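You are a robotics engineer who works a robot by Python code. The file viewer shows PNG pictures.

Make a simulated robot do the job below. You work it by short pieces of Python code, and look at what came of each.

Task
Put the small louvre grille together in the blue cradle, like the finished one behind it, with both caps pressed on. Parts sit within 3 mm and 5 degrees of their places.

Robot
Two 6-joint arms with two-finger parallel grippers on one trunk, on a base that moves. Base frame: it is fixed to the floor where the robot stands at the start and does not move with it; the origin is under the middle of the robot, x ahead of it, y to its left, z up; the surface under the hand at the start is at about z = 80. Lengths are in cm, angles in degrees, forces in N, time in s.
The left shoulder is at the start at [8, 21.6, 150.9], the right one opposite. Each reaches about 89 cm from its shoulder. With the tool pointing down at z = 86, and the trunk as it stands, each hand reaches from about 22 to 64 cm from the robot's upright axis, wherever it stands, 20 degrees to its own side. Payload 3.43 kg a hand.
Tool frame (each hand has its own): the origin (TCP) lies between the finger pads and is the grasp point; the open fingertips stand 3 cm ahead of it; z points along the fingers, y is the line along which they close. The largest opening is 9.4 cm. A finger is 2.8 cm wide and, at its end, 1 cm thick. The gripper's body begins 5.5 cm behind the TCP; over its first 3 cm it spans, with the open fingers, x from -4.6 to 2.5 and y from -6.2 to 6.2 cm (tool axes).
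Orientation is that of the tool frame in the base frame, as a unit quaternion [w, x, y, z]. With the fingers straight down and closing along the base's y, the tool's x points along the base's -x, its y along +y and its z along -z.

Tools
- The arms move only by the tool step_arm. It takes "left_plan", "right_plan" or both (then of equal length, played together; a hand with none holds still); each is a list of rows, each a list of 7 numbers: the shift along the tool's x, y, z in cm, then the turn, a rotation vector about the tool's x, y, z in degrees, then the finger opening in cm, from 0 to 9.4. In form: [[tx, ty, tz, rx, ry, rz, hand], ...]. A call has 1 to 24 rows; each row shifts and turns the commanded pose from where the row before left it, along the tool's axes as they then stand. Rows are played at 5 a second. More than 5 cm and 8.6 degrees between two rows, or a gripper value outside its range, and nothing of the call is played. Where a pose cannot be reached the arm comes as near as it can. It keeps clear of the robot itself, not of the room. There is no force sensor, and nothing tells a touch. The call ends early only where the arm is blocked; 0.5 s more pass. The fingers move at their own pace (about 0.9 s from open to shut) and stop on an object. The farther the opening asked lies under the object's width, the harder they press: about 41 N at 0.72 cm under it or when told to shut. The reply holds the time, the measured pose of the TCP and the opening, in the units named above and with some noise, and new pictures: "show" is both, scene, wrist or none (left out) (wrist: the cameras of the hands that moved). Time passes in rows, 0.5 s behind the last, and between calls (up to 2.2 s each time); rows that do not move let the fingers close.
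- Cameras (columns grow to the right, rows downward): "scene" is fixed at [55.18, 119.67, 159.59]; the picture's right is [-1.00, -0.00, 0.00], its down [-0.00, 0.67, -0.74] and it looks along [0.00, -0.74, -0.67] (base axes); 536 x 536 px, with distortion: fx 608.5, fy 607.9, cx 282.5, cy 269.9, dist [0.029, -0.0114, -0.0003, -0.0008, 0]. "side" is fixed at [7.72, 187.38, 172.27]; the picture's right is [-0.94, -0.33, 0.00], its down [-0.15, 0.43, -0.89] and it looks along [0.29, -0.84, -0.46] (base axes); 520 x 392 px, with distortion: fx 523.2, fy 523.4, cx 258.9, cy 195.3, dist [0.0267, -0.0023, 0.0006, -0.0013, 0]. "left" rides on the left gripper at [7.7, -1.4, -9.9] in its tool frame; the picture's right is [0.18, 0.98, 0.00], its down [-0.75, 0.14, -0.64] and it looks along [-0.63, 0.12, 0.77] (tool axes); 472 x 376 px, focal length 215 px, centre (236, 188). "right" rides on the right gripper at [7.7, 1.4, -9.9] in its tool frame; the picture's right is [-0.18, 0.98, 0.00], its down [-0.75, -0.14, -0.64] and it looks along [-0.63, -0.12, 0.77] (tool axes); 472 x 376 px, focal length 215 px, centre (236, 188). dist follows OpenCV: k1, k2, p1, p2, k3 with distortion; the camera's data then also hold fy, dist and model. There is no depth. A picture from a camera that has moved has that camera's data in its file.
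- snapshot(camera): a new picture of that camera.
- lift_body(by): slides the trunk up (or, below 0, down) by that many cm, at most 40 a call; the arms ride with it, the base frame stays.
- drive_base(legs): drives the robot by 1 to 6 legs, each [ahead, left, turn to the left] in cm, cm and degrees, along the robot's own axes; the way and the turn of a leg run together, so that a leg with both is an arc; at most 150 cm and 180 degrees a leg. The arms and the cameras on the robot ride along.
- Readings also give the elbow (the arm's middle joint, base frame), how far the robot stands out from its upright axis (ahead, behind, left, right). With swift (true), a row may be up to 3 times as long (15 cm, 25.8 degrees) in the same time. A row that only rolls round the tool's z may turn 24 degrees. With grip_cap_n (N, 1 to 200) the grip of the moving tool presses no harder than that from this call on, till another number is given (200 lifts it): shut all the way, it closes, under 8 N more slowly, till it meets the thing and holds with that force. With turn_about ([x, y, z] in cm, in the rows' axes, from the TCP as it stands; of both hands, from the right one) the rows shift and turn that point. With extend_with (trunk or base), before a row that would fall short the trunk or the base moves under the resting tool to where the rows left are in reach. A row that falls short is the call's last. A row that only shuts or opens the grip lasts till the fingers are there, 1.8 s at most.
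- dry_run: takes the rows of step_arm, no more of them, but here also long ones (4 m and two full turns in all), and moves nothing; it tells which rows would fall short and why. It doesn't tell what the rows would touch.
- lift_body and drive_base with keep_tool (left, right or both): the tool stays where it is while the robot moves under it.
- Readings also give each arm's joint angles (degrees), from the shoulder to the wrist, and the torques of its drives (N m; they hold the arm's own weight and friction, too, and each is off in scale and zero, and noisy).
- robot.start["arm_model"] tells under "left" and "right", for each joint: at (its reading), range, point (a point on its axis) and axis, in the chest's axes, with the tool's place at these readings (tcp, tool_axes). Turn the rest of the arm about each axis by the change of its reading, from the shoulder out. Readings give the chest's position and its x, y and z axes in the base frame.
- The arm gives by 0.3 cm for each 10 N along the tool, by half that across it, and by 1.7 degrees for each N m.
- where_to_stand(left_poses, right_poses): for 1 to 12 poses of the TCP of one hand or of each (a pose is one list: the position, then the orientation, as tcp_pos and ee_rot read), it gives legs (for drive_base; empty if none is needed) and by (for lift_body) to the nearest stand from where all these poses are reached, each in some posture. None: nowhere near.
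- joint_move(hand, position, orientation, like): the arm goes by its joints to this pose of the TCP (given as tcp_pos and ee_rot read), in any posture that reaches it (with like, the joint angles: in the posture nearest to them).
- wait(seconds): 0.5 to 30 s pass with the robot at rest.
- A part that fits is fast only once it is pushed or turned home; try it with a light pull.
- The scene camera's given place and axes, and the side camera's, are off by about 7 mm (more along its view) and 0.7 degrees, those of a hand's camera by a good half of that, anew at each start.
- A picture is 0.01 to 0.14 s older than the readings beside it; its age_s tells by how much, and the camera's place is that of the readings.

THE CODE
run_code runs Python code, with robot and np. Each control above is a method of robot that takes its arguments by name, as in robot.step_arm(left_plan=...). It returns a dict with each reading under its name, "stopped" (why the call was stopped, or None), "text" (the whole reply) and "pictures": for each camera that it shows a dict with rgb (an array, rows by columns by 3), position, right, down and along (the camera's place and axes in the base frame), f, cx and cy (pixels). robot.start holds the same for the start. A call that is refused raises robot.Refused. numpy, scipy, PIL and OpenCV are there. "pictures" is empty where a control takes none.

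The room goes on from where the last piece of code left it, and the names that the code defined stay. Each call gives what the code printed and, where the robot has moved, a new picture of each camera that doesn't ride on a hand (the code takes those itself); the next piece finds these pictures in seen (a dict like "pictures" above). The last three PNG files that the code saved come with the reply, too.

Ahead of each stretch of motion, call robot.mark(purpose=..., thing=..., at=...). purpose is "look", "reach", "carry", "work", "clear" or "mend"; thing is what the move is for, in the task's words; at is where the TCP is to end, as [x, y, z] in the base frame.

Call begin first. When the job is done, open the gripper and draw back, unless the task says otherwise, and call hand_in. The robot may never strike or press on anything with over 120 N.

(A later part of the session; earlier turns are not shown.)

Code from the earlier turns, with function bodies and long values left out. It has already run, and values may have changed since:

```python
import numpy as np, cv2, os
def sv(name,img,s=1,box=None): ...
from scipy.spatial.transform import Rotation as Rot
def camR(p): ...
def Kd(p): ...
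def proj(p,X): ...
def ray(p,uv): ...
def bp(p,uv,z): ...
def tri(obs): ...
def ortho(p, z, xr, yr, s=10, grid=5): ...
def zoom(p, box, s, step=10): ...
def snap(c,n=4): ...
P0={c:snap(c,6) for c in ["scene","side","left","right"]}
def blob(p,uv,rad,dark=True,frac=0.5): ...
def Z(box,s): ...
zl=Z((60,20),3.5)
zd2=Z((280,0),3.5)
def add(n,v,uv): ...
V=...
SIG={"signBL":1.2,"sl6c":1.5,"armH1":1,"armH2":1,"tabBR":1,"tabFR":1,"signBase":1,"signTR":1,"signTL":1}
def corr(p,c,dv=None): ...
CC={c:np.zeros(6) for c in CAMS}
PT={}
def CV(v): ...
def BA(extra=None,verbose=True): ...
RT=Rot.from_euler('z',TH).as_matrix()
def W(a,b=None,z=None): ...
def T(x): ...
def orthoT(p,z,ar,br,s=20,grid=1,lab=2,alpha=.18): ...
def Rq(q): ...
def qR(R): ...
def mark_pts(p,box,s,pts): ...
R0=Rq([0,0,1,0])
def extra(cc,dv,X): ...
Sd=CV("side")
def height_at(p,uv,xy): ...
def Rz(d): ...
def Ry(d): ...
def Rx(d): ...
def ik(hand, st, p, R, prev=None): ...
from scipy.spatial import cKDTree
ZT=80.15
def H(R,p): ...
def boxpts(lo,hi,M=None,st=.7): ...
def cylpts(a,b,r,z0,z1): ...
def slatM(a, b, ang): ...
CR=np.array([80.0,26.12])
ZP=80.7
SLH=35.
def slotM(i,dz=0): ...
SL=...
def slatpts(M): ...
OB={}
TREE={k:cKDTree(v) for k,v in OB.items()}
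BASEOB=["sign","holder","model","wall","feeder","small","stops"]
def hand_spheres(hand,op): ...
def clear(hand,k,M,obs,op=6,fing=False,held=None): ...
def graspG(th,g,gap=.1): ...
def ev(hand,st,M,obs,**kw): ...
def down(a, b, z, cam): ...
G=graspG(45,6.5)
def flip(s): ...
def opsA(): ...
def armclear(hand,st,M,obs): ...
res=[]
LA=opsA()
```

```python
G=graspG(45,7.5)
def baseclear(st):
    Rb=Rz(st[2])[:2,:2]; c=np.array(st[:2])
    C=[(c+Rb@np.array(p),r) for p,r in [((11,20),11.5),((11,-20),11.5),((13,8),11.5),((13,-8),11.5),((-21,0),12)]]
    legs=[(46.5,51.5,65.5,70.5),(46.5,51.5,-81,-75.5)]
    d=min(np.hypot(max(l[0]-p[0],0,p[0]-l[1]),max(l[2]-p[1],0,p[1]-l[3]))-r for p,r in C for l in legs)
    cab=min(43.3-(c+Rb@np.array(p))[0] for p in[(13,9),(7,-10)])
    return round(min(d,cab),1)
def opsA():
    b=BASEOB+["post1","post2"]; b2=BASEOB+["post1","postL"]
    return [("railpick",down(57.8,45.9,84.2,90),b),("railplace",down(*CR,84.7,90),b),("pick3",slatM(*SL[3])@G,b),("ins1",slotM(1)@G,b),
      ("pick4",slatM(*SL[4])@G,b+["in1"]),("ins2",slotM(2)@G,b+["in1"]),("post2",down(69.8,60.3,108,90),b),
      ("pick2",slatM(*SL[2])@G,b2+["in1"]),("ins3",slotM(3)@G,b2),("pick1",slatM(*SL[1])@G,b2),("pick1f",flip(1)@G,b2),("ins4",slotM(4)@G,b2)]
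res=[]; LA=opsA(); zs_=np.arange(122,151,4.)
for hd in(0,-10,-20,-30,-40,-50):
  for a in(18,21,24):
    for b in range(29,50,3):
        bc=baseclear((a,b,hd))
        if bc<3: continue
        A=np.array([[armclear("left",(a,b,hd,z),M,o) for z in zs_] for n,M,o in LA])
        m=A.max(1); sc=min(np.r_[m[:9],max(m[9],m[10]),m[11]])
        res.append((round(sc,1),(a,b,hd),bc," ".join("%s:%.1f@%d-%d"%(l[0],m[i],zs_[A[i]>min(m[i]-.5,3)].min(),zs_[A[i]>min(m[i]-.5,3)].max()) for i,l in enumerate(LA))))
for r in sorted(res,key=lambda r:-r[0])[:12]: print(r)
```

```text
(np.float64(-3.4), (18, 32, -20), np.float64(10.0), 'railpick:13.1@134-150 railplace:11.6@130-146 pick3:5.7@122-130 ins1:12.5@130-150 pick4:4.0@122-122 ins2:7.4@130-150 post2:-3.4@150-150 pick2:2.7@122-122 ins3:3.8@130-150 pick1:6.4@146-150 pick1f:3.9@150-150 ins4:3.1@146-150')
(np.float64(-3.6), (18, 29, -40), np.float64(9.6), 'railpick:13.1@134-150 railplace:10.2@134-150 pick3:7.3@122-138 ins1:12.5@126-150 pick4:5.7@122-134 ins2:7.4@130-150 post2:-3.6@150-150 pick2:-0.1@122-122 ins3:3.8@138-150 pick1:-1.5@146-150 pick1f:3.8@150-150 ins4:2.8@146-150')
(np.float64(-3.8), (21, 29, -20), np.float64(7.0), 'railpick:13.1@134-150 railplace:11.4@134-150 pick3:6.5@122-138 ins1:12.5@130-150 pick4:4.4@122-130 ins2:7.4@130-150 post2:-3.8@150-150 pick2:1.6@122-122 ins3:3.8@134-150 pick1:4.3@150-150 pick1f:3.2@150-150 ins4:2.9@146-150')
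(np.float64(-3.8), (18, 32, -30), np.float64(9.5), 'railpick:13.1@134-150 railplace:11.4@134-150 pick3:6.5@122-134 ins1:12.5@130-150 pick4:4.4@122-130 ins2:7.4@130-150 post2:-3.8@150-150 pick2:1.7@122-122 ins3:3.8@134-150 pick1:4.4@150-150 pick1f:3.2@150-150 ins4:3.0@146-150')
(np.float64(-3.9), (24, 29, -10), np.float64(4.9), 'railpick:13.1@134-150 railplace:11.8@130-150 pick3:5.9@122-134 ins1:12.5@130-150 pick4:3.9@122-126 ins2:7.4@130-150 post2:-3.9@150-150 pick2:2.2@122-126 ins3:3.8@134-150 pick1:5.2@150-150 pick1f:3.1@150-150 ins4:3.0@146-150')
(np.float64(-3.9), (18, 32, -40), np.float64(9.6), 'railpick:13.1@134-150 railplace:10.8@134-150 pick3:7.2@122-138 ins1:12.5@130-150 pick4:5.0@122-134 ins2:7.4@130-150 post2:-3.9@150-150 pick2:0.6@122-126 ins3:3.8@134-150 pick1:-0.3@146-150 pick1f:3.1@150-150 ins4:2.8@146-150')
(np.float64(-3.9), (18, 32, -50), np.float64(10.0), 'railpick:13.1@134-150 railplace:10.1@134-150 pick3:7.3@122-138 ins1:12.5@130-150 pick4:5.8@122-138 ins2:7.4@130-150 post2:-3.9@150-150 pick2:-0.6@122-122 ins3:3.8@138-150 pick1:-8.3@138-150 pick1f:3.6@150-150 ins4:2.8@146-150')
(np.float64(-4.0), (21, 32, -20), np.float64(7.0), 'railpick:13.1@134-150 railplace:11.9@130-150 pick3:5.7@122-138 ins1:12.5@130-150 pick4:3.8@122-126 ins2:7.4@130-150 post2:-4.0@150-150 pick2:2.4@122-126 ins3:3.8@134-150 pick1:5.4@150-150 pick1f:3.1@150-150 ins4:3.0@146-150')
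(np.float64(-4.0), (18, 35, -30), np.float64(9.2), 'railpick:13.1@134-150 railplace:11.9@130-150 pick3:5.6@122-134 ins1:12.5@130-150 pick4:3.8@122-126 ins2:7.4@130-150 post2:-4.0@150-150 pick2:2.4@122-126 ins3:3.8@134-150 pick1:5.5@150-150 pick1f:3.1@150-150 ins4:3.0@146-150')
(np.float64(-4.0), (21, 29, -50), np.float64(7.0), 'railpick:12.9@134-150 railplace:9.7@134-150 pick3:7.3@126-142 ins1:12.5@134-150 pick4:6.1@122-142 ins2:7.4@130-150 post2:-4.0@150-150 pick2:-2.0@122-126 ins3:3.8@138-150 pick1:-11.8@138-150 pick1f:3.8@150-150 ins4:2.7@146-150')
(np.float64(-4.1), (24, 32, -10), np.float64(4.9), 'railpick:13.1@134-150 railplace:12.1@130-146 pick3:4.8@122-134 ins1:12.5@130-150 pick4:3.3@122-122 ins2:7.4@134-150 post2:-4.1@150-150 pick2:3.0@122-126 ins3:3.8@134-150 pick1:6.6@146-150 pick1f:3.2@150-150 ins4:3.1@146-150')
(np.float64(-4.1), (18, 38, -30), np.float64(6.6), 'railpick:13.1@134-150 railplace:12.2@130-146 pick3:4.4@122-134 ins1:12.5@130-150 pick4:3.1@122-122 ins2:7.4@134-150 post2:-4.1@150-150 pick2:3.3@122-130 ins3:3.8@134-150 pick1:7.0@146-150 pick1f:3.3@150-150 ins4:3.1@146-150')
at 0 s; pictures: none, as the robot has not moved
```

```python
b=BASEOB+["post1","post2"]
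def search(hand,LA,hds,As,Bs,n=8,zs_=np.arange(122,151,4.)):
    res=[]
    for hd in hds:
      for a in As:
        for bb in Bs:
            bc=baseclear((a,bb,hd))
            if bc<4: continue
            A=np.array([[armclear(hand,(a,bb,hd,z),M,o) for z in zs_] for n_,M,o in LA])
            m=A.max(1); sc=m.min()+.1*np.minimum(m,6).mean()
            res.append((round(sc,1),(a,bb,hd),float(bc)," ".join("%s:%.1f@%d-%d"%(l[0],m[i],zs_[A[i]>min(m[i]-.5,3.5)].min(),zs_[A[i]>min(m[i]-.5,3.5)].max()) for i,l in enumerate(LA))))
    for r in sorted(res,key=lambda r:-r[0])[:n]: print(r)
G40=graspG(38,7)
LA=[("railpick",down(57.8,45.9,84.2,90),b),("railplace",down(*CR,84.7,90),b),("pick3",slatM(*SL[3])@G40,b),("ins1",slotM(1)@G40,b),("pick2",slatM(*SL[2])@G40,b+["in1"]),("ins2",slotM(2)@G40,b)]
search("left",LA,(0,-10,-20,-30,-40),(15,18,21,24),range(29,52,3))
print()
LA=[("pick4",slatM(*SL[4])@G,b+["in1","in2"]),("ins3",slotM(3)@G,b),("pick1",slatM(*SL[1])@G,b),("ins4",slotM(4)@G,b)]
search("left",LA,(0,-10,-20,-30,-40),(15,18,21,24),range(2,32,3))
print()
LA=[("pick5",flip(5)@G,b+["in4"]),("ins5",slotM(5)@G,b),("pick6",flip(6)@G,b),("ins6",slotM(6)@G,b),("top",down(97.6,-42.35,84.2,-95.6),b)]
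search("right",LA,(0,15,30,45),(18,21,24),range(-44,-14,3))
```

```text
(np.float64(3.4), (15, 44, -20), 4.2, 'railpick:13.1@138-150 railplace:12.4@122-130 pick3:3.3@122-122 ins1:10.5@122-150 pick2:2.9@122-126 ins2:5.0@122-150')
(np.float64(3.1), (18, 41, -10), 4.2, 'railpick:13.1@138-150 railplace:12.2@122-130 pick3:3.6@122-122 ins1:10.5@122-150 pick2:2.7@122-122 ins2:5.0@122-150')
(np.float64(2.7), (21, 38, 0), 4.8, 'railpick:13.1@138-150 railplace:11.9@122-130 pick3:4.1@122-122 ins1:10.5@122-150 pick2:2.3@122-122 ins2:5.0@122-150')
(np.float64(2.3), (15, 41, -20), 5.7, 'railpick:13.1@138-150 railplace:12.4@122-134 pick3:4.4@122-126 ins1:10.5@122-150 pick2:1.8@122-122 ins2:5.0@122-150')
(np.float64(2.1), (18, 38, -10), 5.7, 'railpick:13.1@138-150 railplace:12.3@122-134 pick3:4.6@122-126 ins1:10.5@122-150 pick2:1.6@122-122 ins2:5.0@122-150')
(np.float64(1.3), (24, 35, 0), 4.1, 'railpick:13.1@138-150 railplace:12.3@126-138 pick3:5.0@122-130 ins1:10.5@122-150 pick2:0.9@122-126 ins2:5.0@126-150')
(np.float64(1.2), (15, 38, -20), 7.5, 'railpick:13.1@138-150 railplace:12.1@126-138 pick3:5.4@122-126 ins1:10.5@122-150 pick2:0.7@122-122 ins2:5.0@122-150')
(np.float64(1.0), (18, 35, -10), 7.6, 'railpick:13.1@138-150 railplace:12.0@126-138 pick3:5.7@122-126 ins1:10.5@122-150 pick2:0.5@122-122 ins2:5.0@122-150')

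(np.float64(3.3), (24, 2, 0), 6.3, 'pick4:3.2@122-130 ins3:3.8@146-150 pick1:4.0@146-146 ins4:2.9@146-150')
(np.float64(3.3), (18, 5, -10), 10.9, 'pick4:3.0@122-122 ins3:3.8@146-150 pick1:4.0@146-146 ins4:3.0@146-150')
(np.float64(3.3), (18, 5, -20), 10.0, 'pick4:3.4@126-130 ins3:3.7@146-150 pick1:4.5@146-146 ins4:2.9@146-150')
(np.float64(3.2), (24, 2, -10), 4.9, 'pick4:3.3@134-134 ins3:3.7@146-150 pick1:3.0@146-146 ins4:2.9@146-150')
(np.float64(3.2), (15, 8, -20), 13.0, 'pick4:2.8@122-126 ins3:3.8@146-150 pick1:3.4@146-146 ins4:3.0@146-150')
(np.float64(3.2), (21, 5, -20), 7.0, 'pick4:3.4@130-134 ins3:3.8@146-150 pick1:3.1@146-146 ins4:2.9@146-150')
(np.float64(3.2), (15, 8, -30), 12.5, 'pick4:3.3@122-130 ins3:3.7@146-150 pick1:2.8@146-146 ins4:2.9@146-150')
(np.float64(3.0), (21, 5, 0), 9.3, 'pick4:2.7@122-122 ins3:3.8@146-150 pick1:3.2@146-146 ins4:3.0@146-150')

(np.float64(3.6), (21, -26, 15), 12.1, 'pick5:5.4@134-142 ins5:3.1@138-142 pick6:6.4@150-150 ins6:3.1@142-150 top:10.2@122-126')
(np.float64(3.6), (21, -23, 15), 12.1, 'pick5:5.3@134-142 ins5:3.1@142-146 pick6:5.6@150-150 ins6:3.1@146-150 top:10.0@122-126')
(np.float64(3.6), (21, -20, 15), 12.1, 'pick5:5.3@134-142 ins5:3.1@142-150 pick6:5.0@150-150 ins6:3.1@146-150 top:8.5@122-126')
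(np.float64(3.6), (21, -17, 15), 12.1, 'pick5:4.9@134-142 ins5:3.1@146-150 pick6:4.8@150-150 ins6:3.1@146-150 top:7.1@122-126')
(np.float64(3.6), (24, -26, 15), 9.1, 'pick5:5.7@138-146 ins5:3.1@142-142 pick6:5.3@150-150 ins6:3.1@146-150 top:12.6@126-134')
(np.float64(3.6), (24, -23, 15), 9.1, 'pick5:5.7@138-146 ins5:3.1@142-150 pick6:4.5@150-150 ins6:3.1@146-150 top:11.1@126-134')
(np.float64(3.6), (24, -20, 15), 9.1, 'pick5:5.7@138-146 ins5:3.1@146-150 pick6:4.0@150-150 ins6:3.1@146-150 top:9.8@126-134')
(np.float64(3.6), (18, -29, 30), 14.2, 'pick5:5.2@134-142 ins5:3.1@142-142 pick6:5.6@150-150 ins6:3.1@146-150 top:11.3@122-130')
at 0 s; pictures: none, as the robot has not moved
```

```python
def search1(hand,LA,hds,As,Bs,Zs,n=8):
    res=[]
    for hd in hds:
      for a in As:
        for bb in Bs:
          bc=baseclear((a,bb,hd))
          if bc<5: continue
          for z in Zs:
            m=np.array([armclear(hand,(a,bb,hd,z),M,o) for n_,M,o in LA])
            res.append((round(m.min()+.1*np.minimum(m,8).mean(),1),(a,bb,hd,z),float(bc),m.round(1).tolist()))
    for r in sorted(res,key=lambda r:-r[0])[:n]: print(r)
LA=[("railpick",down(57.8,45.9,84.2,90),b),("raillift",down(60,42,90,90),b),("railplace",down(*CR,84.7,90),b),("railhov",down(*CR,90,90),b),("pick3",slatM(*SL[3])@G,b),("ins1",slotM(1)@G,b),("hov1",slotM(1,7)@G,b),("pick4",slatM(*SL[4])@G,b+["in1"]),("ins2",slotM(2)@G,b),("hov2",slotM(2,7)@G,b)]
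search1("left",LA,(-20,-30,-40,-50,-60),(18,20,22),range(23,38,3),range(132,148,2))
print()
LA=[("pick2",slatM(*SL[2])@G,b+["in1"]),("ins3",slotM(3)@G,b),("hov3",slotM(3,7)@G,b),("pick1",slatM(*SL[1])@G,b),("ins4",slotM(4)@G,b),("hov4",slotM(4,7)@G,b)]
search("left",LA,(0,-10,-20,-30,-40,-50),(9,12,15,18,21),range(38,62,3),zs_=np.arange(114,151,4.))
```

```text
(np.float64(6.2), (20, 29, -50, 142), 8.0, [12.2, 6.9, 9.6, 5.6, 7.3, 10.4, 5.5, 6.1, 7.4, 7.0])
(np.float64(6.2), (22, 29, -50, 144), 6.0, [12.1, 9.4, 9.7, 7.0, 7.3, 10.7, 5.5, 6.1, 7.4, 7.0])
(np.float64(6.1), (22, 26, -40, 142), 5.6, [12.4, 7.0, 9.8, 5.6, 7.3, 10.3, 5.4, 6.1, 7.4, 7.0])
(np.float64(6.0), (22, 35, -60, 144), 7.0, [9.4, 9.8, 10.3, 7.0, 7.3, 10.5, 5.2, 5.9, 7.4, 7.1])
(np.float64(5.9), (20, 26, -50, 142), 8.0, [10.0, 6.5, 8.6, 5.5, 7.3, 10.1, 5.2, 6.1, 7.4, 6.2])
(np.float64(5.9), (20, 35, -60, 142), 9.0, [11.1, 7.4, 10.2, 5.5, 7.3, 10.1, 5.2, 5.9, 7.4, 7.1])
(np.float64(5.8), (22, 26, -50, 144), 6.0, [8.2, 9.0, 8.7, 6.9, 7.3, 10.4, 5.1, 6.1, 7.4, 6.1])
(np.float64(5.7), (22, 23, -40, 142), 5.6, [11.9, 6.7, 8.9, 5.4, 7.3, 9.9, 5.0, 6.1, 7.4, 6.1])

(np.float64(3.6), (21, 38, 0), 4.8, 'pick2:3.9@114-118 ins3:3.8@126-150 hov3:10.4@134-150 pick1:13.2@134-150 ins4:3.1@138-142 hov4:10.1@130-150')
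(np.float64(3.6), (15, 41, -10), 7.0, 'pick2:4.6@114-114 ins3:3.8@122-146 hov3:10.4@130-150 pick1:13.2@134-150 ins4:3.1@134-138 hov4:10.1@126-146')
(np.float64(3.6), (18, 38, -10), 5.7, 'pick2:3.2@114-118 ins3:3.8@130-150 hov3:10.4@134-150 pick1:12.6@138-150 ins4:3.1@142-146 hov4:10.0@134-150')
(np.float64(3.6), (18, 41, -10), 4.2, 'pick2:4.3@114-122 ins3:3.8@126-150 hov3:10.4@134-150 pick1:13.2@134-150 ins4:3.1@138-142 hov4:10.1@130-150')
(np.float64(3.6), (12, 44, -20), 7.0, 'pick2:4.8@114-114 ins3:3.8@122-146 hov3:10.4@130-150 pick1:13.2@134-150 ins4:3.1@134-138 hov4:10.1@126-146')
(np.float64(3.6), (15, 41, -20), 5.7, 'pick2:3.4@114-122 ins3:3.8@126-150 hov3:10.4@134-150 pick1:13.1@138-150 ins4:3.1@142-146 hov4:10.1@134-150')
(np.float64(3.6), (15, 44, -20), 4.2, 'pick2:4.5@114-122 ins3:3.8@126-150 hov3:10.4@134-150 pick1:13.2@134-150 ins4:3.1@138-142 hov4:10.1@130-150')
(np.float64(3.6), (9, 47, -30), 7.7, 'pick2:4.9@114-114 ins3:3.8@122-146 hov3:10.4@130-150 pick1:13.2@130-150 ins4:3.1@134-138 hov4:10.1@126-146')
at 0 s; pictures: none, as the robot has not moved
```

```python
from scipy.ndimage import gaussian_filter1d
from scipy.spatial.transform import Slerp
inv=np.linalg.inv
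CMD={"left":H(RT.T@R0,T([40.8,49.01,106.0])),"right":H(RT.T@R0,T([49.85,5.92,106.0]))}
OPEN={"left":9.4,"right":9.4}
LAST={"r":robot.start}
def meas(r,hand): return H(RT.T@Rq(r[hand+"_ee_rot"]),T(r[hand+"_tcp_pos"]))
def stand(r=None):
    r=r or LAST["r"]; c=T(r["chest position"]); ax=np.array(r["chest axes"][0])
    return (c[0],c[1],np.degrees(np.arctan2(ax[1],ax[0]))-10.6,c[2])
def qnow(hand): return np.array(LAST["r"][hand+"_joint angles"])[[0,1,3,4,5,6]]
def rv(R): return np.degrees(Rot.from_matrix(R).as_rotvec())
def path(wps,v=4.2,w=7.5,blend=.6,n=None,ease=(1.5,2.)):
    P=[];Q=[];s=[0]
    for A,B in zip(wps[:-1],wps[1:]): s.append(s[-1]+max(np.linalg.norm(B[:3,3]-A[:3,3])/v,np.linalg.norm(rv(A[:3,:3].T@B[:3,:3]))/w,1e-3))
    s=np.array(s); m=max(40,int(s[-1]*20)); ss=np.linspace(0,s[-1],m)
    P=np.stack([np.interp(ss,s,[A[i,3] for A in wps]) for i in range(3)],1)
    Q=Slerp(s,Rot.from_matrix([A[:3,:3] for A in wps]))(ss).as_quat()
    for i in range(1,m):
        if Q[i]@Q[i-1]<0:Q[i]*=-1
    X=np.c_[P,Q]
    if len(wps)>2 and blend>0:
        Xe=np.vstack([2*X[0]-X[:0:-1],X,2*X[-1]-X[-2::-1]]); X=gaussian_filter1d(Xe,blend/(ss[1]),axis=0,mode="nearest")[m-1:2*m-1]
        X[0]=np.r_[P[0],Q[0]];X[-1]=np.r_[P[-1],Q[-1]]
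    N=n or max(1,int(np.ceil(s[-1]+(ease[0]+ease[1])/2)))
    t=np.linspace(0,N,N*20+1); vel=np.minimum(1,np.minimum((t+.01)/max(ease[0],.01),(N-t+.01)/max(ease[1],.01)))
    u=np.r_[0,np.cumsum((vel[1:]+vel[:-1])/2)]; u=(u/u[-1]*s[-1])[20::20]
    Y=np.stack([np.interp(u,ss,X[:,i]) for i in range(7)],1)
    return [H(Rot.from_quat(y[3:]).as_matrix(),y[:3]) for y in Y]
def rows(hand,Ps,ops=None):
    A=CMD[hand]; out=[]
    if ops is None: ops=OPEN[hand]
    if np.isscalar(ops): ops=[ops]*len(Ps)
    for B,o in zip(Ps,ops):
        D=inv(A)@B; out.append([float(x) for x in np.r_[D[:3,3],rv(D[:3,:3]),o]]); A=B
    return out
def check(hand,Ps,obs,st=None,op=6,held=None,fing=True,show=True,q0=None):
    st=st or stand(); prev=qnow(hand) if q0 is None else q0; worst=(99,);mm=99;Dm=0;dq=0;log=[]
    for i,M in enumerate(Ps):
        k=ik(hand,st,M[:3,3],M[:3,:3],prev)
        if k is None: print("row",i,"out of reach"); continue
        c=clear(hand,k,M,obs,op=op,fing=fing,held=held); d=np.abs(k["q"]-prev).max(); dq=max(dq,d); prev=k["q"]
        if c[0]<worst[0]: worst=c+(i,)
        mm=min(mm,k["marg"]);Dm=max(Dm,k["D"])
        if show: print(i,M[:3,3].round(1),k["q"].round(0),c)
    print(hand,"rows",len(Ps),"clear",worst,"joint margin %.0f maxD %.1f max dq %.0f"%(mm,Dm,dq))
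    return prev
def report(r,hands=("left","right")):
    LAST["r"]=r
    if r["stopped"]: print("STOPPED:",r["stopped"]); print(r["text"])
    for h in hands:
        M=meas(r,h)
        print(h,"T",M[:3,3].round(2),"meas-cmd",(M[:3,3]-CMD[h][:3,3]).round(2),rv(M[:3,:3]@CMD[h][:3,:3].T).round(2),"grip",r[h+"_grip_width"],"q",qnow(h))
    print("t",r["t"],"stand",np.round(stand(r),2))
def go(plans,dry=False,**kw):
    # plans: hand -> (poses, openings)
    a={h+"_plan":rows(h,*pl) for h,pl in plans.items()}
    if dry: print(robot.dry_run(**a)["text"]); return
    r=robot.step_arm(**a,**kw)
    for h,pl in plans.items(): CMD[h]=pl[0][-1].copy(); OPEN[h]=a[h+"_plan"][-1][6]
    report(r,list(plans)); return r
def mark(purpose,thing,M): robot.mark(purpose=purpose,thing=thing,at=[round(float(x),1) for x in W(M[:3,3])])
hovR=down(57.8,45.9,98,90)
# right arm parked outward: body heading -55, 38 cm from its shoulder
shR=Rz(-10.6)@np.array([7.97,-21.56,0]); pk=shR+38*Rz(-65.6)[:,0]
mid=shR+44*Rz(-20)[:,0]
parkR=down(pk[0],pk[1],102,170-55)
PR=path([CMD["right"],down(mid[0],mid[1],104,143),parkR],n=17,blend=1.5)
PL=path([CMD["left"],hovR],n=17)
check("right",PR,BASEOB); check("left",PL,BASEOB+["post1","post2"],op=9.4)
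go({"left":(PL,7.4),"right":(PR,9.4)},dry=True)
```

```text
0 [ 49.9  -4.8 105.9] [ -32.   24.   86.    0. -110.   33.] (9.4, 'sign', 'fing')
1 [ 49.3  -8.8 105.7] [ -27.   21.   90.    0. -111.   32.] (9.6, 'sign', 'fing')
2 [ 48.7 -13.2 105.4] [ -23.   18.   93.    0. -112.   30.] (9.9, 'sign', 'fing')
3 [ 48.1 -17.5 105.2] [ -17.   16.   96.    0. -112.   28.] (10.1, 'sign', 'fing')
4 [ 47.5 -21.8 104.9] [ -12.   15.   98.    0. -113.   26.] (10.4, 'sign', 'fing')
5 [ 46.8 -26.2 104.7] [  -6.   14.   99.    0. -112.   23.] (10.7, 'sign', 'fing')
6 [ 46.  -30.4 104.4] [  -0.   13.   99.    0. -112.   21.] (11.1, 'sign', 'fing')
7 [ 44.7 -34.4 104.2] [   5.   13.   99.    0. -112.   19.] (12.8, 'sign', 'fing')
8 [ 42.8 -37.9 103.9] [  11.   12.  100.    0. -112.   17.] (15.8, 'sign', 'fing')
9 [ 40.1 -41.1 103.6] [  16.   10.  102.    0. -112.   15.] (19.3, 'sign', 'fing')
10 [ 36.9 -43.9 103.4] [  22.    8.  104.    0. -112.   13.] (23.2, 'sign', 'fing')
11 [ 33.5 -46.6 103.1] [  28.    6.  106.    0. -112.   11.] (27.1, 'sign', 'fing')
12 [ 30.1 -49.3 102.8] [  35.    4.  107.    0. -112.    8.] (30.9, 'sign', 'fing')
13 [ 26.6 -51.9 102.5] [  42.    4.  108.    0. -111.    5.] (34.8, 'sign', 'fing')
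14 [ 23.1 -54.6 102.3] [  48.    4.  107.    0. -111.    2.] (38.7, 'sign', 'fing')
15 [ 20.5 -56.6 102.1] [  53.    5.  106.    0. -110.    0.] (41.7, 'sign', 'fing')
16 [ 19.6 -57.3 102. ] [  55.    5.  105.    0. -110.   -1.] (42.5, 'feeder', 'fing')
right rows 17 clear (9.4, 'sign', 'fing', 0) joint margin 2 maxD 55.0 max dq 7
0 [ 49.3  40.8 105.8] [  40.   14.  100.   -0. -114.  -42.] (21.2, 'post2', 'fing')
1 [ 49.8  41.1 105.3] [  40.   15.   98.   -0. -113.  -46.] (20.3, 'post2', 'fing')
2 [ 50.4  41.4 104.8] [  40.   16.   96.   -0. -112.  -52.] (19.4, 'post2', 'fing')
3 [ 51.   41.8 104.3] [  40.   17.   94.   -0. -111.  -57.] (18.5, 'post2', 'fing')
4 [ 51.5  42.1 103.8] [  40.   17.   92.   -0. -109.  -62.] (17.8, 'post2', 'fing')
5 [ 52.1  42.5 103.2] [  40.   18.   90.   -0. -108.  -67.] (17.1, 'post2', 'fing')
6 [ 52.7  42.8 102.7] [  40.   19.   87.   -0. -106.  -73.] (16.5, 'post2', 'fing')
7 [ 53.2  43.2 102.2] [  40.   20.   85.   -0. -105.  -78.] (15.8, 'post2', 'fing')
8 [ 53.8  43.5 101.7] [  40.   21.   83.   -0. -104.  -83.] (15.1, 'post2', 'fing')
9 [ 54.4  43.8 101.1] [  40.   22.   80.   -0. -102.  -88.] (14.6, 'post2', 'fing')
10 [ 55.   44.2 100.6] [  40.   23.   77.   -0. -101.  -93.] (14.1, 'post2', 'fing')
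11 [ 55.5  44.5 100.1] [ 40.  24.  75.  -0. -99. -99.] (13.7, 'post2', 'fing')
12 [56.1 44.9 99.6] [  40.   25.   72.   -0.  -97. -104.] (13.3, 'post2', 'fing')
13 [56.7 45.2 99.1] [  40.   27.   69.   -0.  -96. -109.] (13.0, 'post2', 'body')
14 [57.2 45.6 98.5] [  40.   28.   66.   -0.  -94. -114.] (12.6, 'post2', 'body')
15 [57.7 45.8 98.1] [  40.   29.   64.   -0.  -93. -118.] (12.3, 'post2', 'body')
16 [57.8 45.9 98. ] [  40.   29.   63.   -0.  -92. -120.] (12.3, 'post2', 'body')
left rows 17 clear (12.3, 'post2', 'body', 15) joint margin 1 maxD 62.0 max dq 5
every row is in reach
at 0 s; pictures: scene, side
```

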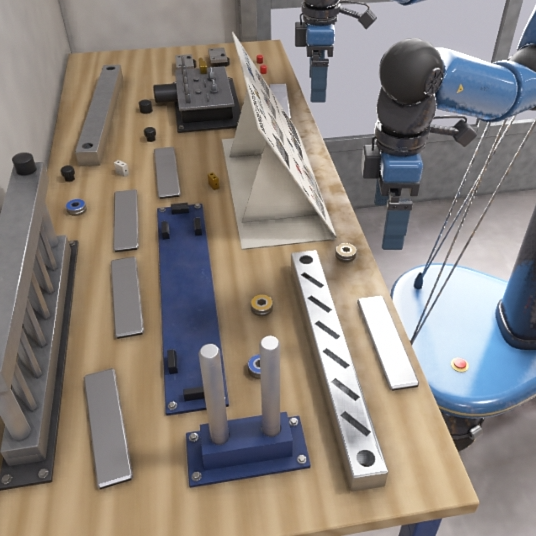

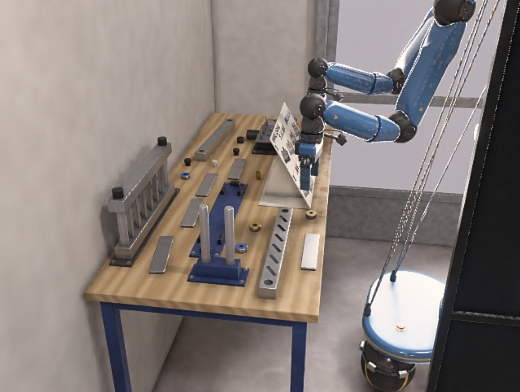

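```python
im=P0["side"]["rgb"][:,380:520].astype(float)/255
sv("a.png",(np.clip(im*2.5,0,1)**.6*255).astype(np.uint8),3.5)
for uv in [(507,0),(470,196),(431,390)]:
    v=ray(Sd,uv); print(uv,v.round(3),[ (Sd["position"]+v*(y-Sd["position"][1])/v[1]).round(0) for y in (140,100,60)])
sv("b.png",P0["left"]["rgb"][::-1,::-1],2)
```

```text
(507, 0) [-0.08  -0.99  -0.116] [array([  4., 140., 167.]), array([  1., 100., 162.]), array([ -2.,  60., 157.])]
(470, 196) [-0.078 -0.899 -0.431] [array([  4., 140., 149.]), array([  0., 100., 130.]), array([ -3.,  60., 111.])]
(431, 390) [-0.062 -0.702 -0.709] [array([  4., 140., 124.]), array([  0., 100.,  84.]), array([-3., 60., 43.])]
at 0 s; pictures: a.png, b.png
```

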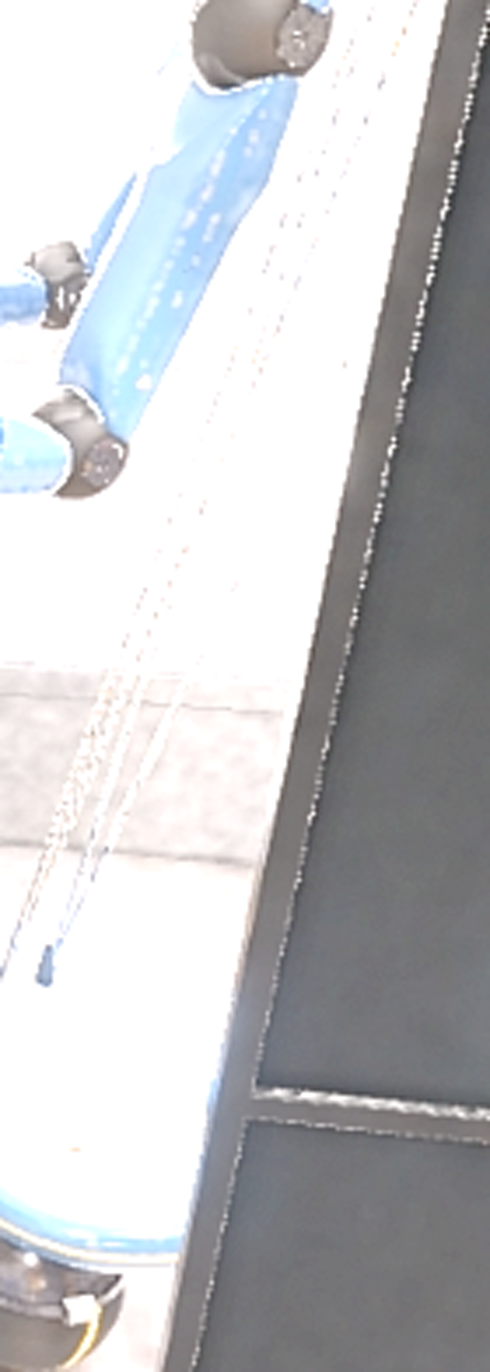

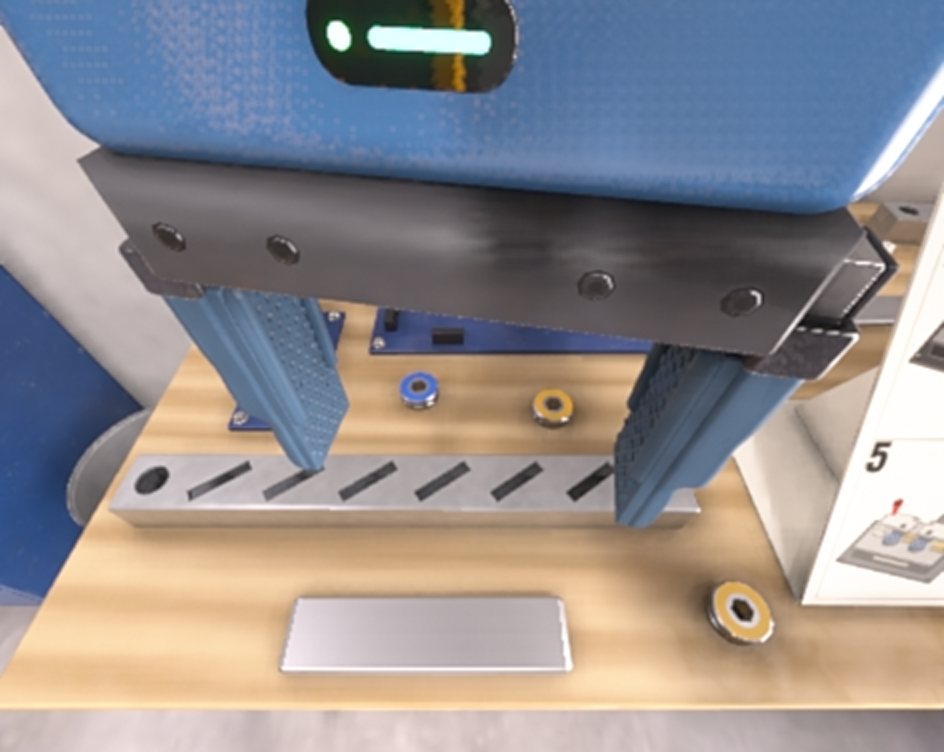

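```python
mark("reach","bottom rail",hovR)
r=go({"left":(PL,np.linspace(9.4,7.4,17)),"right":(PR,9.4)})
def handview(name,hand,n=4):
    p=snap(hand,n); V[name]=dict(p,cam=hand,cmd=CMD[hand].copy(),meas=meas(LAST["r"],hand)); return CV(name)
p=handview("L1","left"); p2=handview("R1","right")
for nm in("L1","R1"):
    M=V[nm]["cmd"]; print(nm,"cam in tool",(inv(M)@np.r_[T(V[nm]["position"]),1]).round(2), (M[:3,:3].T@T(V[nm]["along"])).round(4))
sv("a.png",zoom(p,(0,0,472,260),3,20))
sv("b.png",zoom(p2,(0,0,472,260),2,20))
```

```text
left T [57.8  45.92 98.07] meas-cmd [0.   0.02 0.07] [-0.06  0.25  0.11] grip 7.4 q [ 4.020e+01  2.950e+01  6.270e+01 -1.000e-01 -9.230e+01 -1.195e+02]
right T [ 19.56 -57.38 101.81] meas-cmd [-0.01 -0.11 -0.19] [ 0.02 -0.16 -0.11] grip 9.42 q [ 5.510e+01  5.100e+00  1.047e+02  1.000e-01 -1.099e+02 -7.000e-01]
t 4.5 stand [ 2.0000e-02  4.0000e-02 -1.0600e+01  1.5075e+02]
L1 cam in tool [  7.67  -1.33 -10.03   1.  ] [-0.6314  0.1162  0.7668]
R1 cam in tool [ 7.65  1.51 -9.82  1.  ] [-0.6295 -0.1188  0.7678]
at 5 s; pictures: scene, side, a.png, b.png
```

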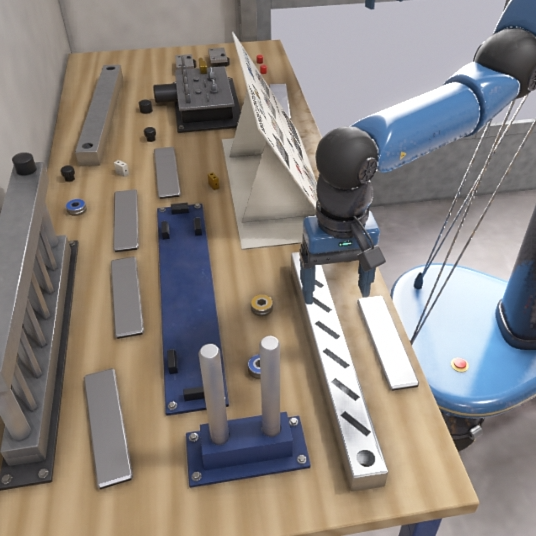

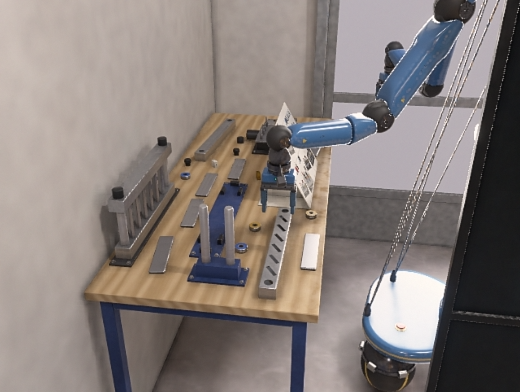

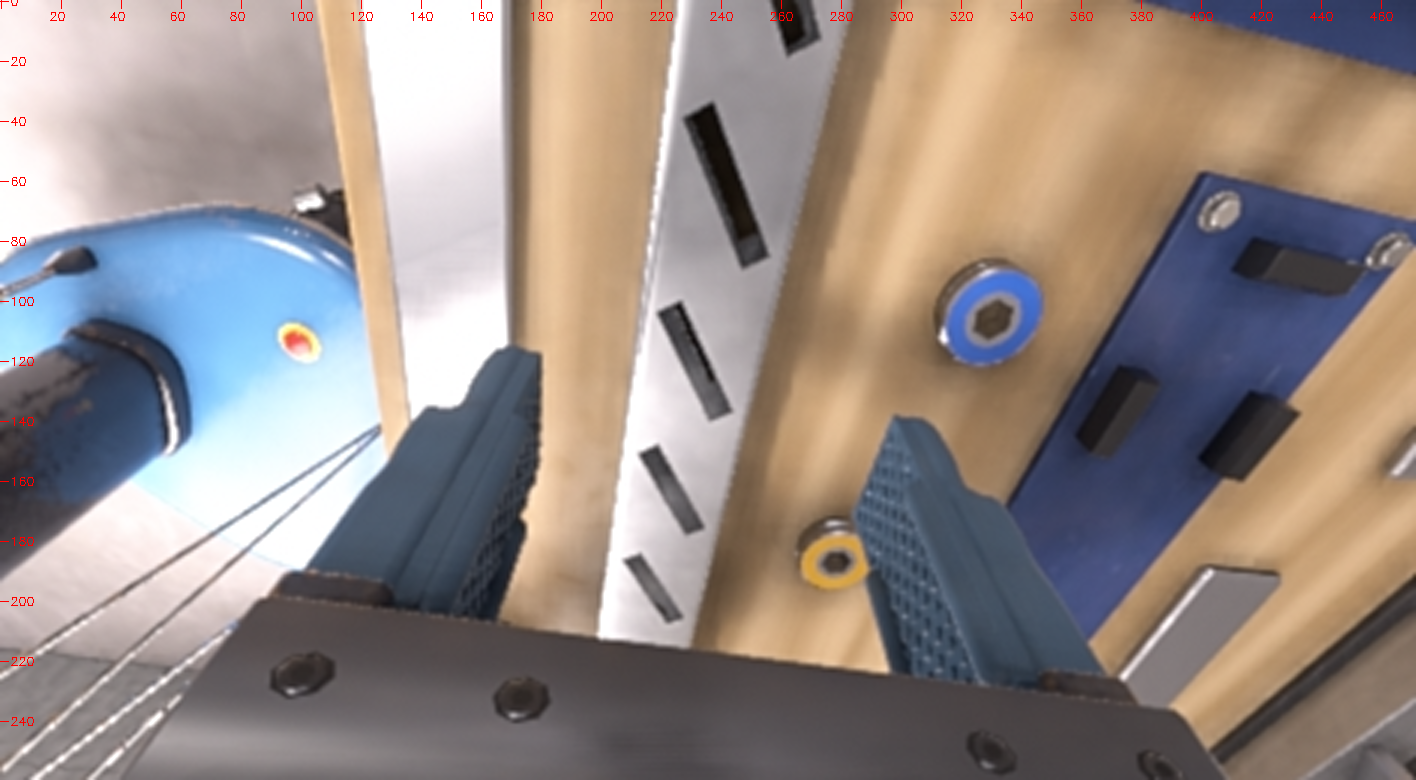

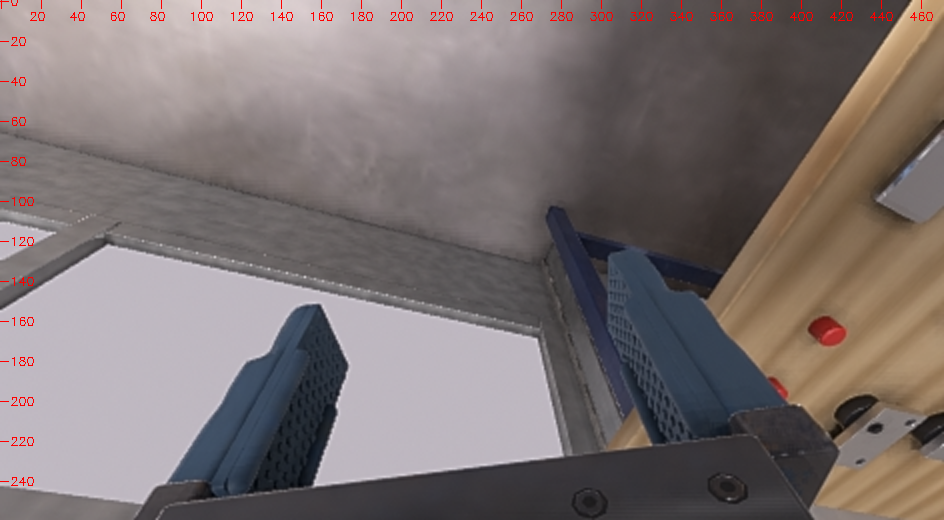

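```python
np.set_printoptions(suppress=True,linewidth=170)
def mkmount(s):
    al=np.array([-.6305,.118*s,.7672]); al/=np.linalg.norm(al); rt=np.array([.184*s,.983,0]); rt-=al*(rt@al); rt/=np.linalg.norm(rt)
    return H(np.c_[rt,np.cross(al,rt),al],[7.67,-1.43*s,-9.9])
MOUNT={"left":mkmount(1),"right":mkmount(-1)}
def avgpose(Ms,w=None):
    w=np.ones(len(Ms)) if w is None else np.array(w,float)
    return H(Rot.from_matrix([M[:3,:3] for M in Ms]).mean(w).as_matrix(),np.average([M[:3,3] for M in Ms],0,w))
def setpose(v,M):
    C=M@MOUNT[v["cam"]]; v["tcp"]=M; v["position"]=W(C[:3,3]); v["right"],v["down"],v["along"]=[W(C[:3,i]) for i in range(3)]
def campose_tcp(p,hand): return H(RT.T@camR(p).T,T(p["position"]))@inv(MOUNT[hand])
for nm,hand,Mc,Mm in [("L0","left",H(RT.T@R0,T([40.8,49.01,106.0])),meas(robot.start,"left")),("R0","right",H(RT.T@R0,T([49.85,5.92,106.0])),meas(robot.start,"right")),("L1","left",V["L1"]["cmd"],V["L1"]["meas"]),("R1","right",V["R1"]["cmd"],V["R1"]["meas"])]:
    Mk=campose_tcp(V[nm],hand); print(nm,(Mk[:3,3]-Mc[:3,3]).round(2),rv(Mk[:3,:3]@Mc[:3,:3].T).round(2))
    setpose(V[nm],avgpose([Mc,Mm,Mk],[3,1,1])); V[nm]["sig"]=[.05]*3+[.08]*3
def handview(name,hand,n=4,wc=2.):
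    p=snap(hand,n); v=dict(p,cam=hand,cmd=CMD[hand].copy(),meas=meas(LAST["r"],hand)); Mk=campose_tcp(p,hand); v["camtcp"]=Mk
    setpose(v,avgpose([v["cmd"],v["meas"],Mk],[wc+1e-6,1,1])); v["sig"]=[.06]*3+[.1]*3; V[name]=v
    print(name,"cam-cmd",(Mk[:3,3]-CMD[hand][:3,3]).round(2),rv(Mk[:3,:3]@CMD[hand][:3,:3].T).round(2))
    return CV(name)
def feat(vn,XT,half=(2.2,2.8),dark=True,frac=.5):
    p=CV(vn); s=30
    im=orthoT(p,XT[2],(XT[0]-half[0],XT[0]+half[0]),(XT[1]-half[1],XT[1]+half[1]),s,0)
    g=cv2.cvtColor(im,cv2.COLOR_RGB2GRAY).astype(np.float32)
    if not dark: g=255-g
    hi=np.median(g); c=g[g.shape[0]//2-15:g.shape[0]//2+15,g.shape[1]//2-15:g.shape[1]//2+15]
    m=(g<hi-(hi-np.percentile(c,30))*frac).astype(np.uint8)
    n,l,st_,ce=cv2.connectedComponentsWithStats(m); k=1+np.argmax(st_[1:,4]-50*np.hypot(ce[1:,0]-g.shape[1]/2,ce[1:,1]-g.shape[0]/2))
    ys,xs=np.nonzero(l==k); rect=cv2.minAreaRect(np.c_[xs,ys].astype(np.float32))
    X=np.array([XT[0]+half[0]-(rect[0][1]+.5)/s,XT[1]+half[1]-(rect[0][0]+.5)/s,XT[2]])
    return proj(p,W(X)),X,np.array(rect[1])/s,rect[2]
z4=Z((0,0),3)
for n,q in [("s3",(726,186)),("s4",(695,361)),("s5",(672,490)),("s6",(653,589))]:
    X=T(bp(CV("L1"),z4(*q),83.93)); uv,X2,sz,an=feat("L1",X,frac=.35); print(n,X2.round(2),sz.round(2),round(an,1),T(PT[n]).round(2))
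    add(n,"L1",uv)
add("rolB1","L1",z4(993,318)); add("rolY2","L1",z4(835,563)); add("cb1","L1",z4(1221,211)); add("cb2","L1",z4(1390,250))
add("estop","scene",(459.6,363.6)); add("estop","side",zd2(422,1141)); add("estop","L1",z4(299,341)); SIG["estop"]=.7
BA(extra,False)
for n in ["hL","hR","s1","s3","s4","s6","cb1","cb2","cb3","cb4","pTop1","pTop2","tH1","tH2"]: print(n,T(PT[n]).round(2))
print("right wall",T(bp(CV("R1"),(100,90),0)).round(0),T(bp(CV("R1"),(270,130),0)).round(0),"leg",T(bp(CV("R1"),(276,103),0)).round(0))
```

```text
L0 [ 0.08  0.04 -0.01] [ 0.02 -0.06  0.01]
R0 [0.14 0.09 0.17] [0.   0.04 0.01]
L1 [ 0.07 -0.01  0.14] [-0.08  0.24  0.13]
R1 [ 0.07  0.02 -0.09] [ 0.06 -0.01 -0.12]
s3 [57.76 48.97 83.93] [1.05 4.83] 55.3 [57.8  48.95 83.92]
s4 [57.74 42.96 83.93] [1.06 4.86] 55.2 [57.79 42.93 83.92]
s5 [57.73 36.89 83.93] [1.17 4.95] 55.0 [57.77 36.92 83.93]
s6 [57.72 30.87 83.93] [1.17 4.92] 54.9 [57.74 30.96 83.93]
scene [-0.14  0.38  0.75 -0.47 -0.42 -0.33] +- [0.23 0.2  0.26 0.11 0.13 0.13]
side [-0.17  0.07  0.04 -0.18 -0.22 -0.  ] +- [0.35 0.32 0.5  0.11 0.12 0.13]
left [-0.14  0.46  0.26 -0.31  0.06  0.13] +- [0.11 0.13 0.12 0.17 0.17 0.14]
right [ 0.08 -0.14  0.04  0.26  0.23  0.08] +- [0.31 0.27 0.27 0.33 0.34 0.32]
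L0 [ 0.01 -0.    0.02 -0.01 -0.01  0.05]
R0 [-0.    0.   -0.    0.01  0.01  0.  ]
L1 [-0.   -0.   -0.01  0.01 -0.01 -0.06]
cost 16.962810917494245
hL [57.83 66.42 83.96]
hR [57.73 25.41 83.96]
s1 [57.82 60.96 83.95]
s3 [57.77 48.94 83.95]
s4 [57.75 42.94 83.95]
s6 [57.7  30.96 83.96]
cb1 [76.21 51.16 81.01]
cb2 [83.59 51.14 81.02]
cb3 [83.69  1.39 81.01]
cb4 [76.28  1.25 81.01]
pTop1 [ 76.93  60.22 103.19]
pTop2 [ 69.75  60.25 103.19]
tH1 [ 99.53 -21.8   84.15]
tH2 [ 95.55 -62.62  84.15]
right wall [-39. -95.  -0.] [ 49. -94.   0.] leg [ 47. -80.   0.]
at 5 s; pictures: none, as the robot has not moved
```

```python
def fuse(cmd,ms,wc=1.5):
    M=avgpose(ms); M[:3,3]=np.average([cmd[:3,3]]+[m[:3,3] for m in ms],0,[wc+1e-6]+[1]*len(ms)); return M
for nm in("L1","R1"):
    setpose(V[nm],fuse(V[nm]["cmd"],[V[nm]["meas"],V[nm]["meas"]],3)) if nm=="R1" else setpose(V[nm],H(V[nm]["meas"][:3,:3],V[nm]["cmd"][:3,3]+[.02,0,.06]))
def handview(name,hand,n=4,wc=1.5):
    p=snap(hand,n); v=dict(p,cam=hand,cmd=CMD[hand].copy(),meas=meas(LAST["r"],hand)); Mk=campose_tcp(p,hand); v["camtcp"]=Mk
    setpose(v,fuse(v["cmd"],[v["meas"],Mk],wc)); v["sig"]=[.06]*3+[.06]*3; V[name]=v
    print(name,"cam-cmd",(Mk[:3,3]-CMD[hand][:3,3]).round(2),rv(Mk[:3,:3]@CMD[hand][:3,:3].T).round(2))
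    return CV(name)
def lift(by,keep=None):
    r=robot.lift_body(by=by,**({"keep_tool":keep} if keep else {}))
    for h in CMD:
        if keep not in(h,"both"): CMD[h][2,3]+=by
    report(r); return r
gR=down(57.78,45.92,84.2,89.86)
mark("reach","bottom rail",gR)
lift(-7)
p=handview("L2","left")
for n,q in [("s3",0),("s4",0),("s5",0)]:
    uv,X2,sz,an=feat("L2",T(PT[n]),frac=.4); print(n,X2.round(2),sz.round(2),round(an,1),T(PT[n]).round(2),uv.round(1))
sv("a.png",zoom(p,(0,0,472,260),3,20))
```

```text
left T [57.7  45.99 91.09] meas-cmd [-0.1   0.09  0.09] [0.1  0.23 0.11] grip 7.4 q [  40.2   29.5   62.5   -0.1  -92.2 -119.5]
right T [ 19.48 -57.31  94.79] meas-cmd [-0.09 -0.05 -0.21] [ 0.02 -0.16 -0.11] grip 9.42 q [  55.2    5.1  104.6    0.1 -109.8   -0.7]
t 6.0 stand [ -0.05   0.01 -10.6  143.96]
L2 cam-cmd [0.01 0.03 0.17] [0.04 0.19 0.17]
s3 [57.7  49.   83.95] [1.06 4.84] 55.2 [57.77 48.94 83.95] [244.4  82.1]
s4 [57.69 42.97 83.95] [1.09 4.89] 55.4 [57.75 42.94 83.95] [230.4 152.2]
s5 [57.73 36.65 83.95] [4.37 4.97] 90.0 [57.73 36.92 83.95] [221.  201.5]
at 6 s; pictures: scene, side, a.png
```

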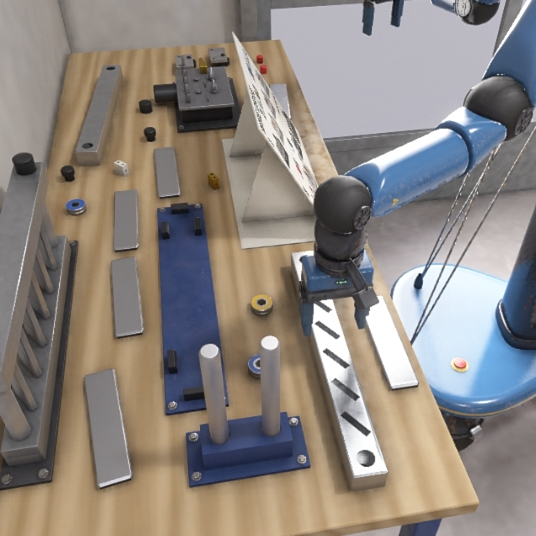

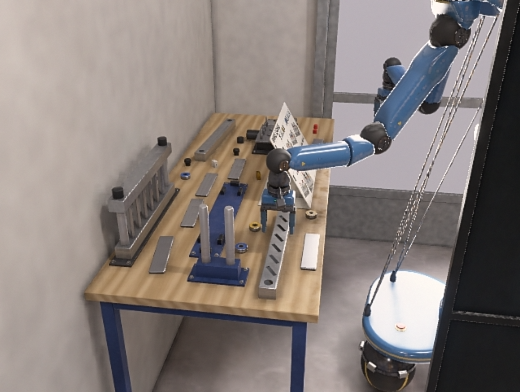

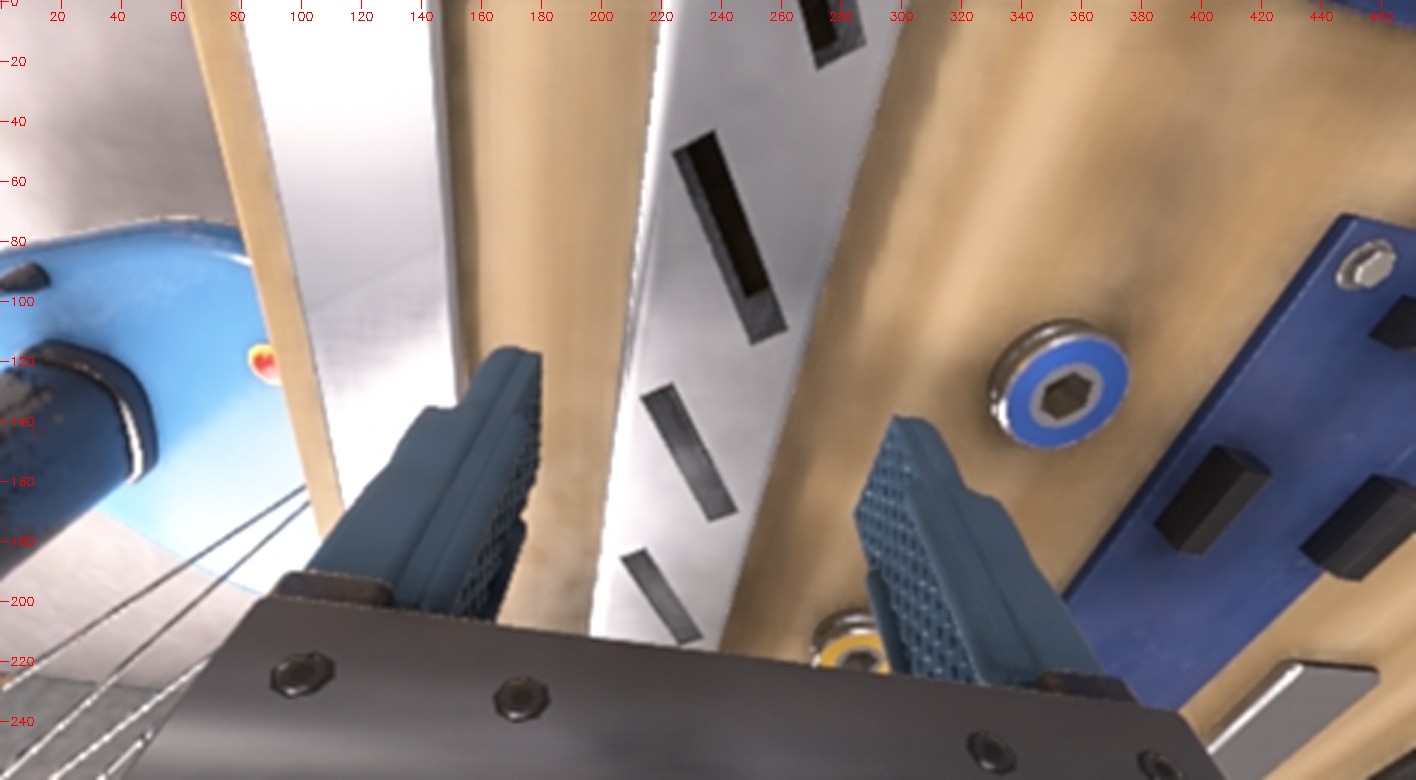

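```python
for n in("s3","s4"): add(n,"L2",feat("L2",T(PT[n]),frac=.4)[0])
add("rolB1","L2",z4(1067,395)); add("cb1","L2",z4(1370,264))
def toolcam(hand):
    v=dict(P0[hand],cam=hand); C=MOUNT[hand]; v["position"]=C[:3,3].copy(); v["right"],v["down"],v["along"]=C[:3,0],C[:3,1],C[:3,2]
    return corr(v,CC[hand])
tc=toolcam("left")
for X,uv in [((1.4,-3.7,3),z4(541,353)),((1.4,3.7,3),z4(894,416)),((-1.4,3.7,3),z4(853,516)),((1.4,-4.7,3),zl(364,333)),((1.4,4.7,3),zl(878,427)),((-1.4,4.7,3),zl(832,537))]:
    print(X,(proj(tc,np.array(X))-uv).round(1),bp(tc,uv,3).round(2))
Ps=path([CMD["left"],gR],v=3,n=4)
check("left",Ps,BASEOB+["post1","post2"],op=7.4,show=False)
r=go({"left":(Ps+[gR],[7.4,7.0,6.6,6.2,0])})
p=handview("L3","left")
for n in("s3","s4"):
    uv,X2,sz,an=feat("L3",T(PT[n]),frac=.4); print(n,X2.round(2),sz.round(2),round(an,1),T(PT[n]).round(2),uv.round(1))
print(r["left_joint torques"])
sv("a.png",zoom(p,(0,0,472,260),3,20))
```

```text
(1.4, -3.7, 3) [ 3.2 -0.3] [ 1.35 -3.89  3.  ]
(1.4, 3.7, 3) [-0.7 -1.3] [1.32 3.78 3.  ]
(-1.4, 3.7, 3) [-0.7 -0.6] [-1.44  3.77  3.  ]
(1.4, -4.7, 3) [ 3.  -0.7] [ 1.32 -4.88  3.  ]
(1.4, 4.7, 3) [ 0.7 -2.1] [1.24 4.72 3.  ]
(-1.4, 4.7, 3) [-1.3 -0. ] [-1.38  4.8   3.  ]
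left rows 4 clear (4.8, 'small', 'fing', 3) joint margin 25 maxD 65.9 max dq 7
left T [57.7  45.9  84.53] meas-cmd [-0.08 -0.02  0.33] [-0.07  0.09 -0.07] grip 4.98 q [  40.3   32.8   44.6    0.   -77.5 -119.9]
t 8.3 stand [ -0.11  -0.02 -10.6  143.96]
L3 cam-cmd [0.04 0.06 0.21] [-0.17 -0.03 -0.08]
s3 [57.72 49.   83.95] [1.05 4.85] 55.0 [57.77 48.94 83.95] [248.5 118.3]
s4 [57.75 42.71 83.95] [4.37 5.03] 90.0 [57.75 42.94 83.95] [229.  206.4]
[0.32, 17.49, 1.65, 5.22, -0.25, 0.04, -0.16]
at 8 s; pictures: scene, side, a.png
```

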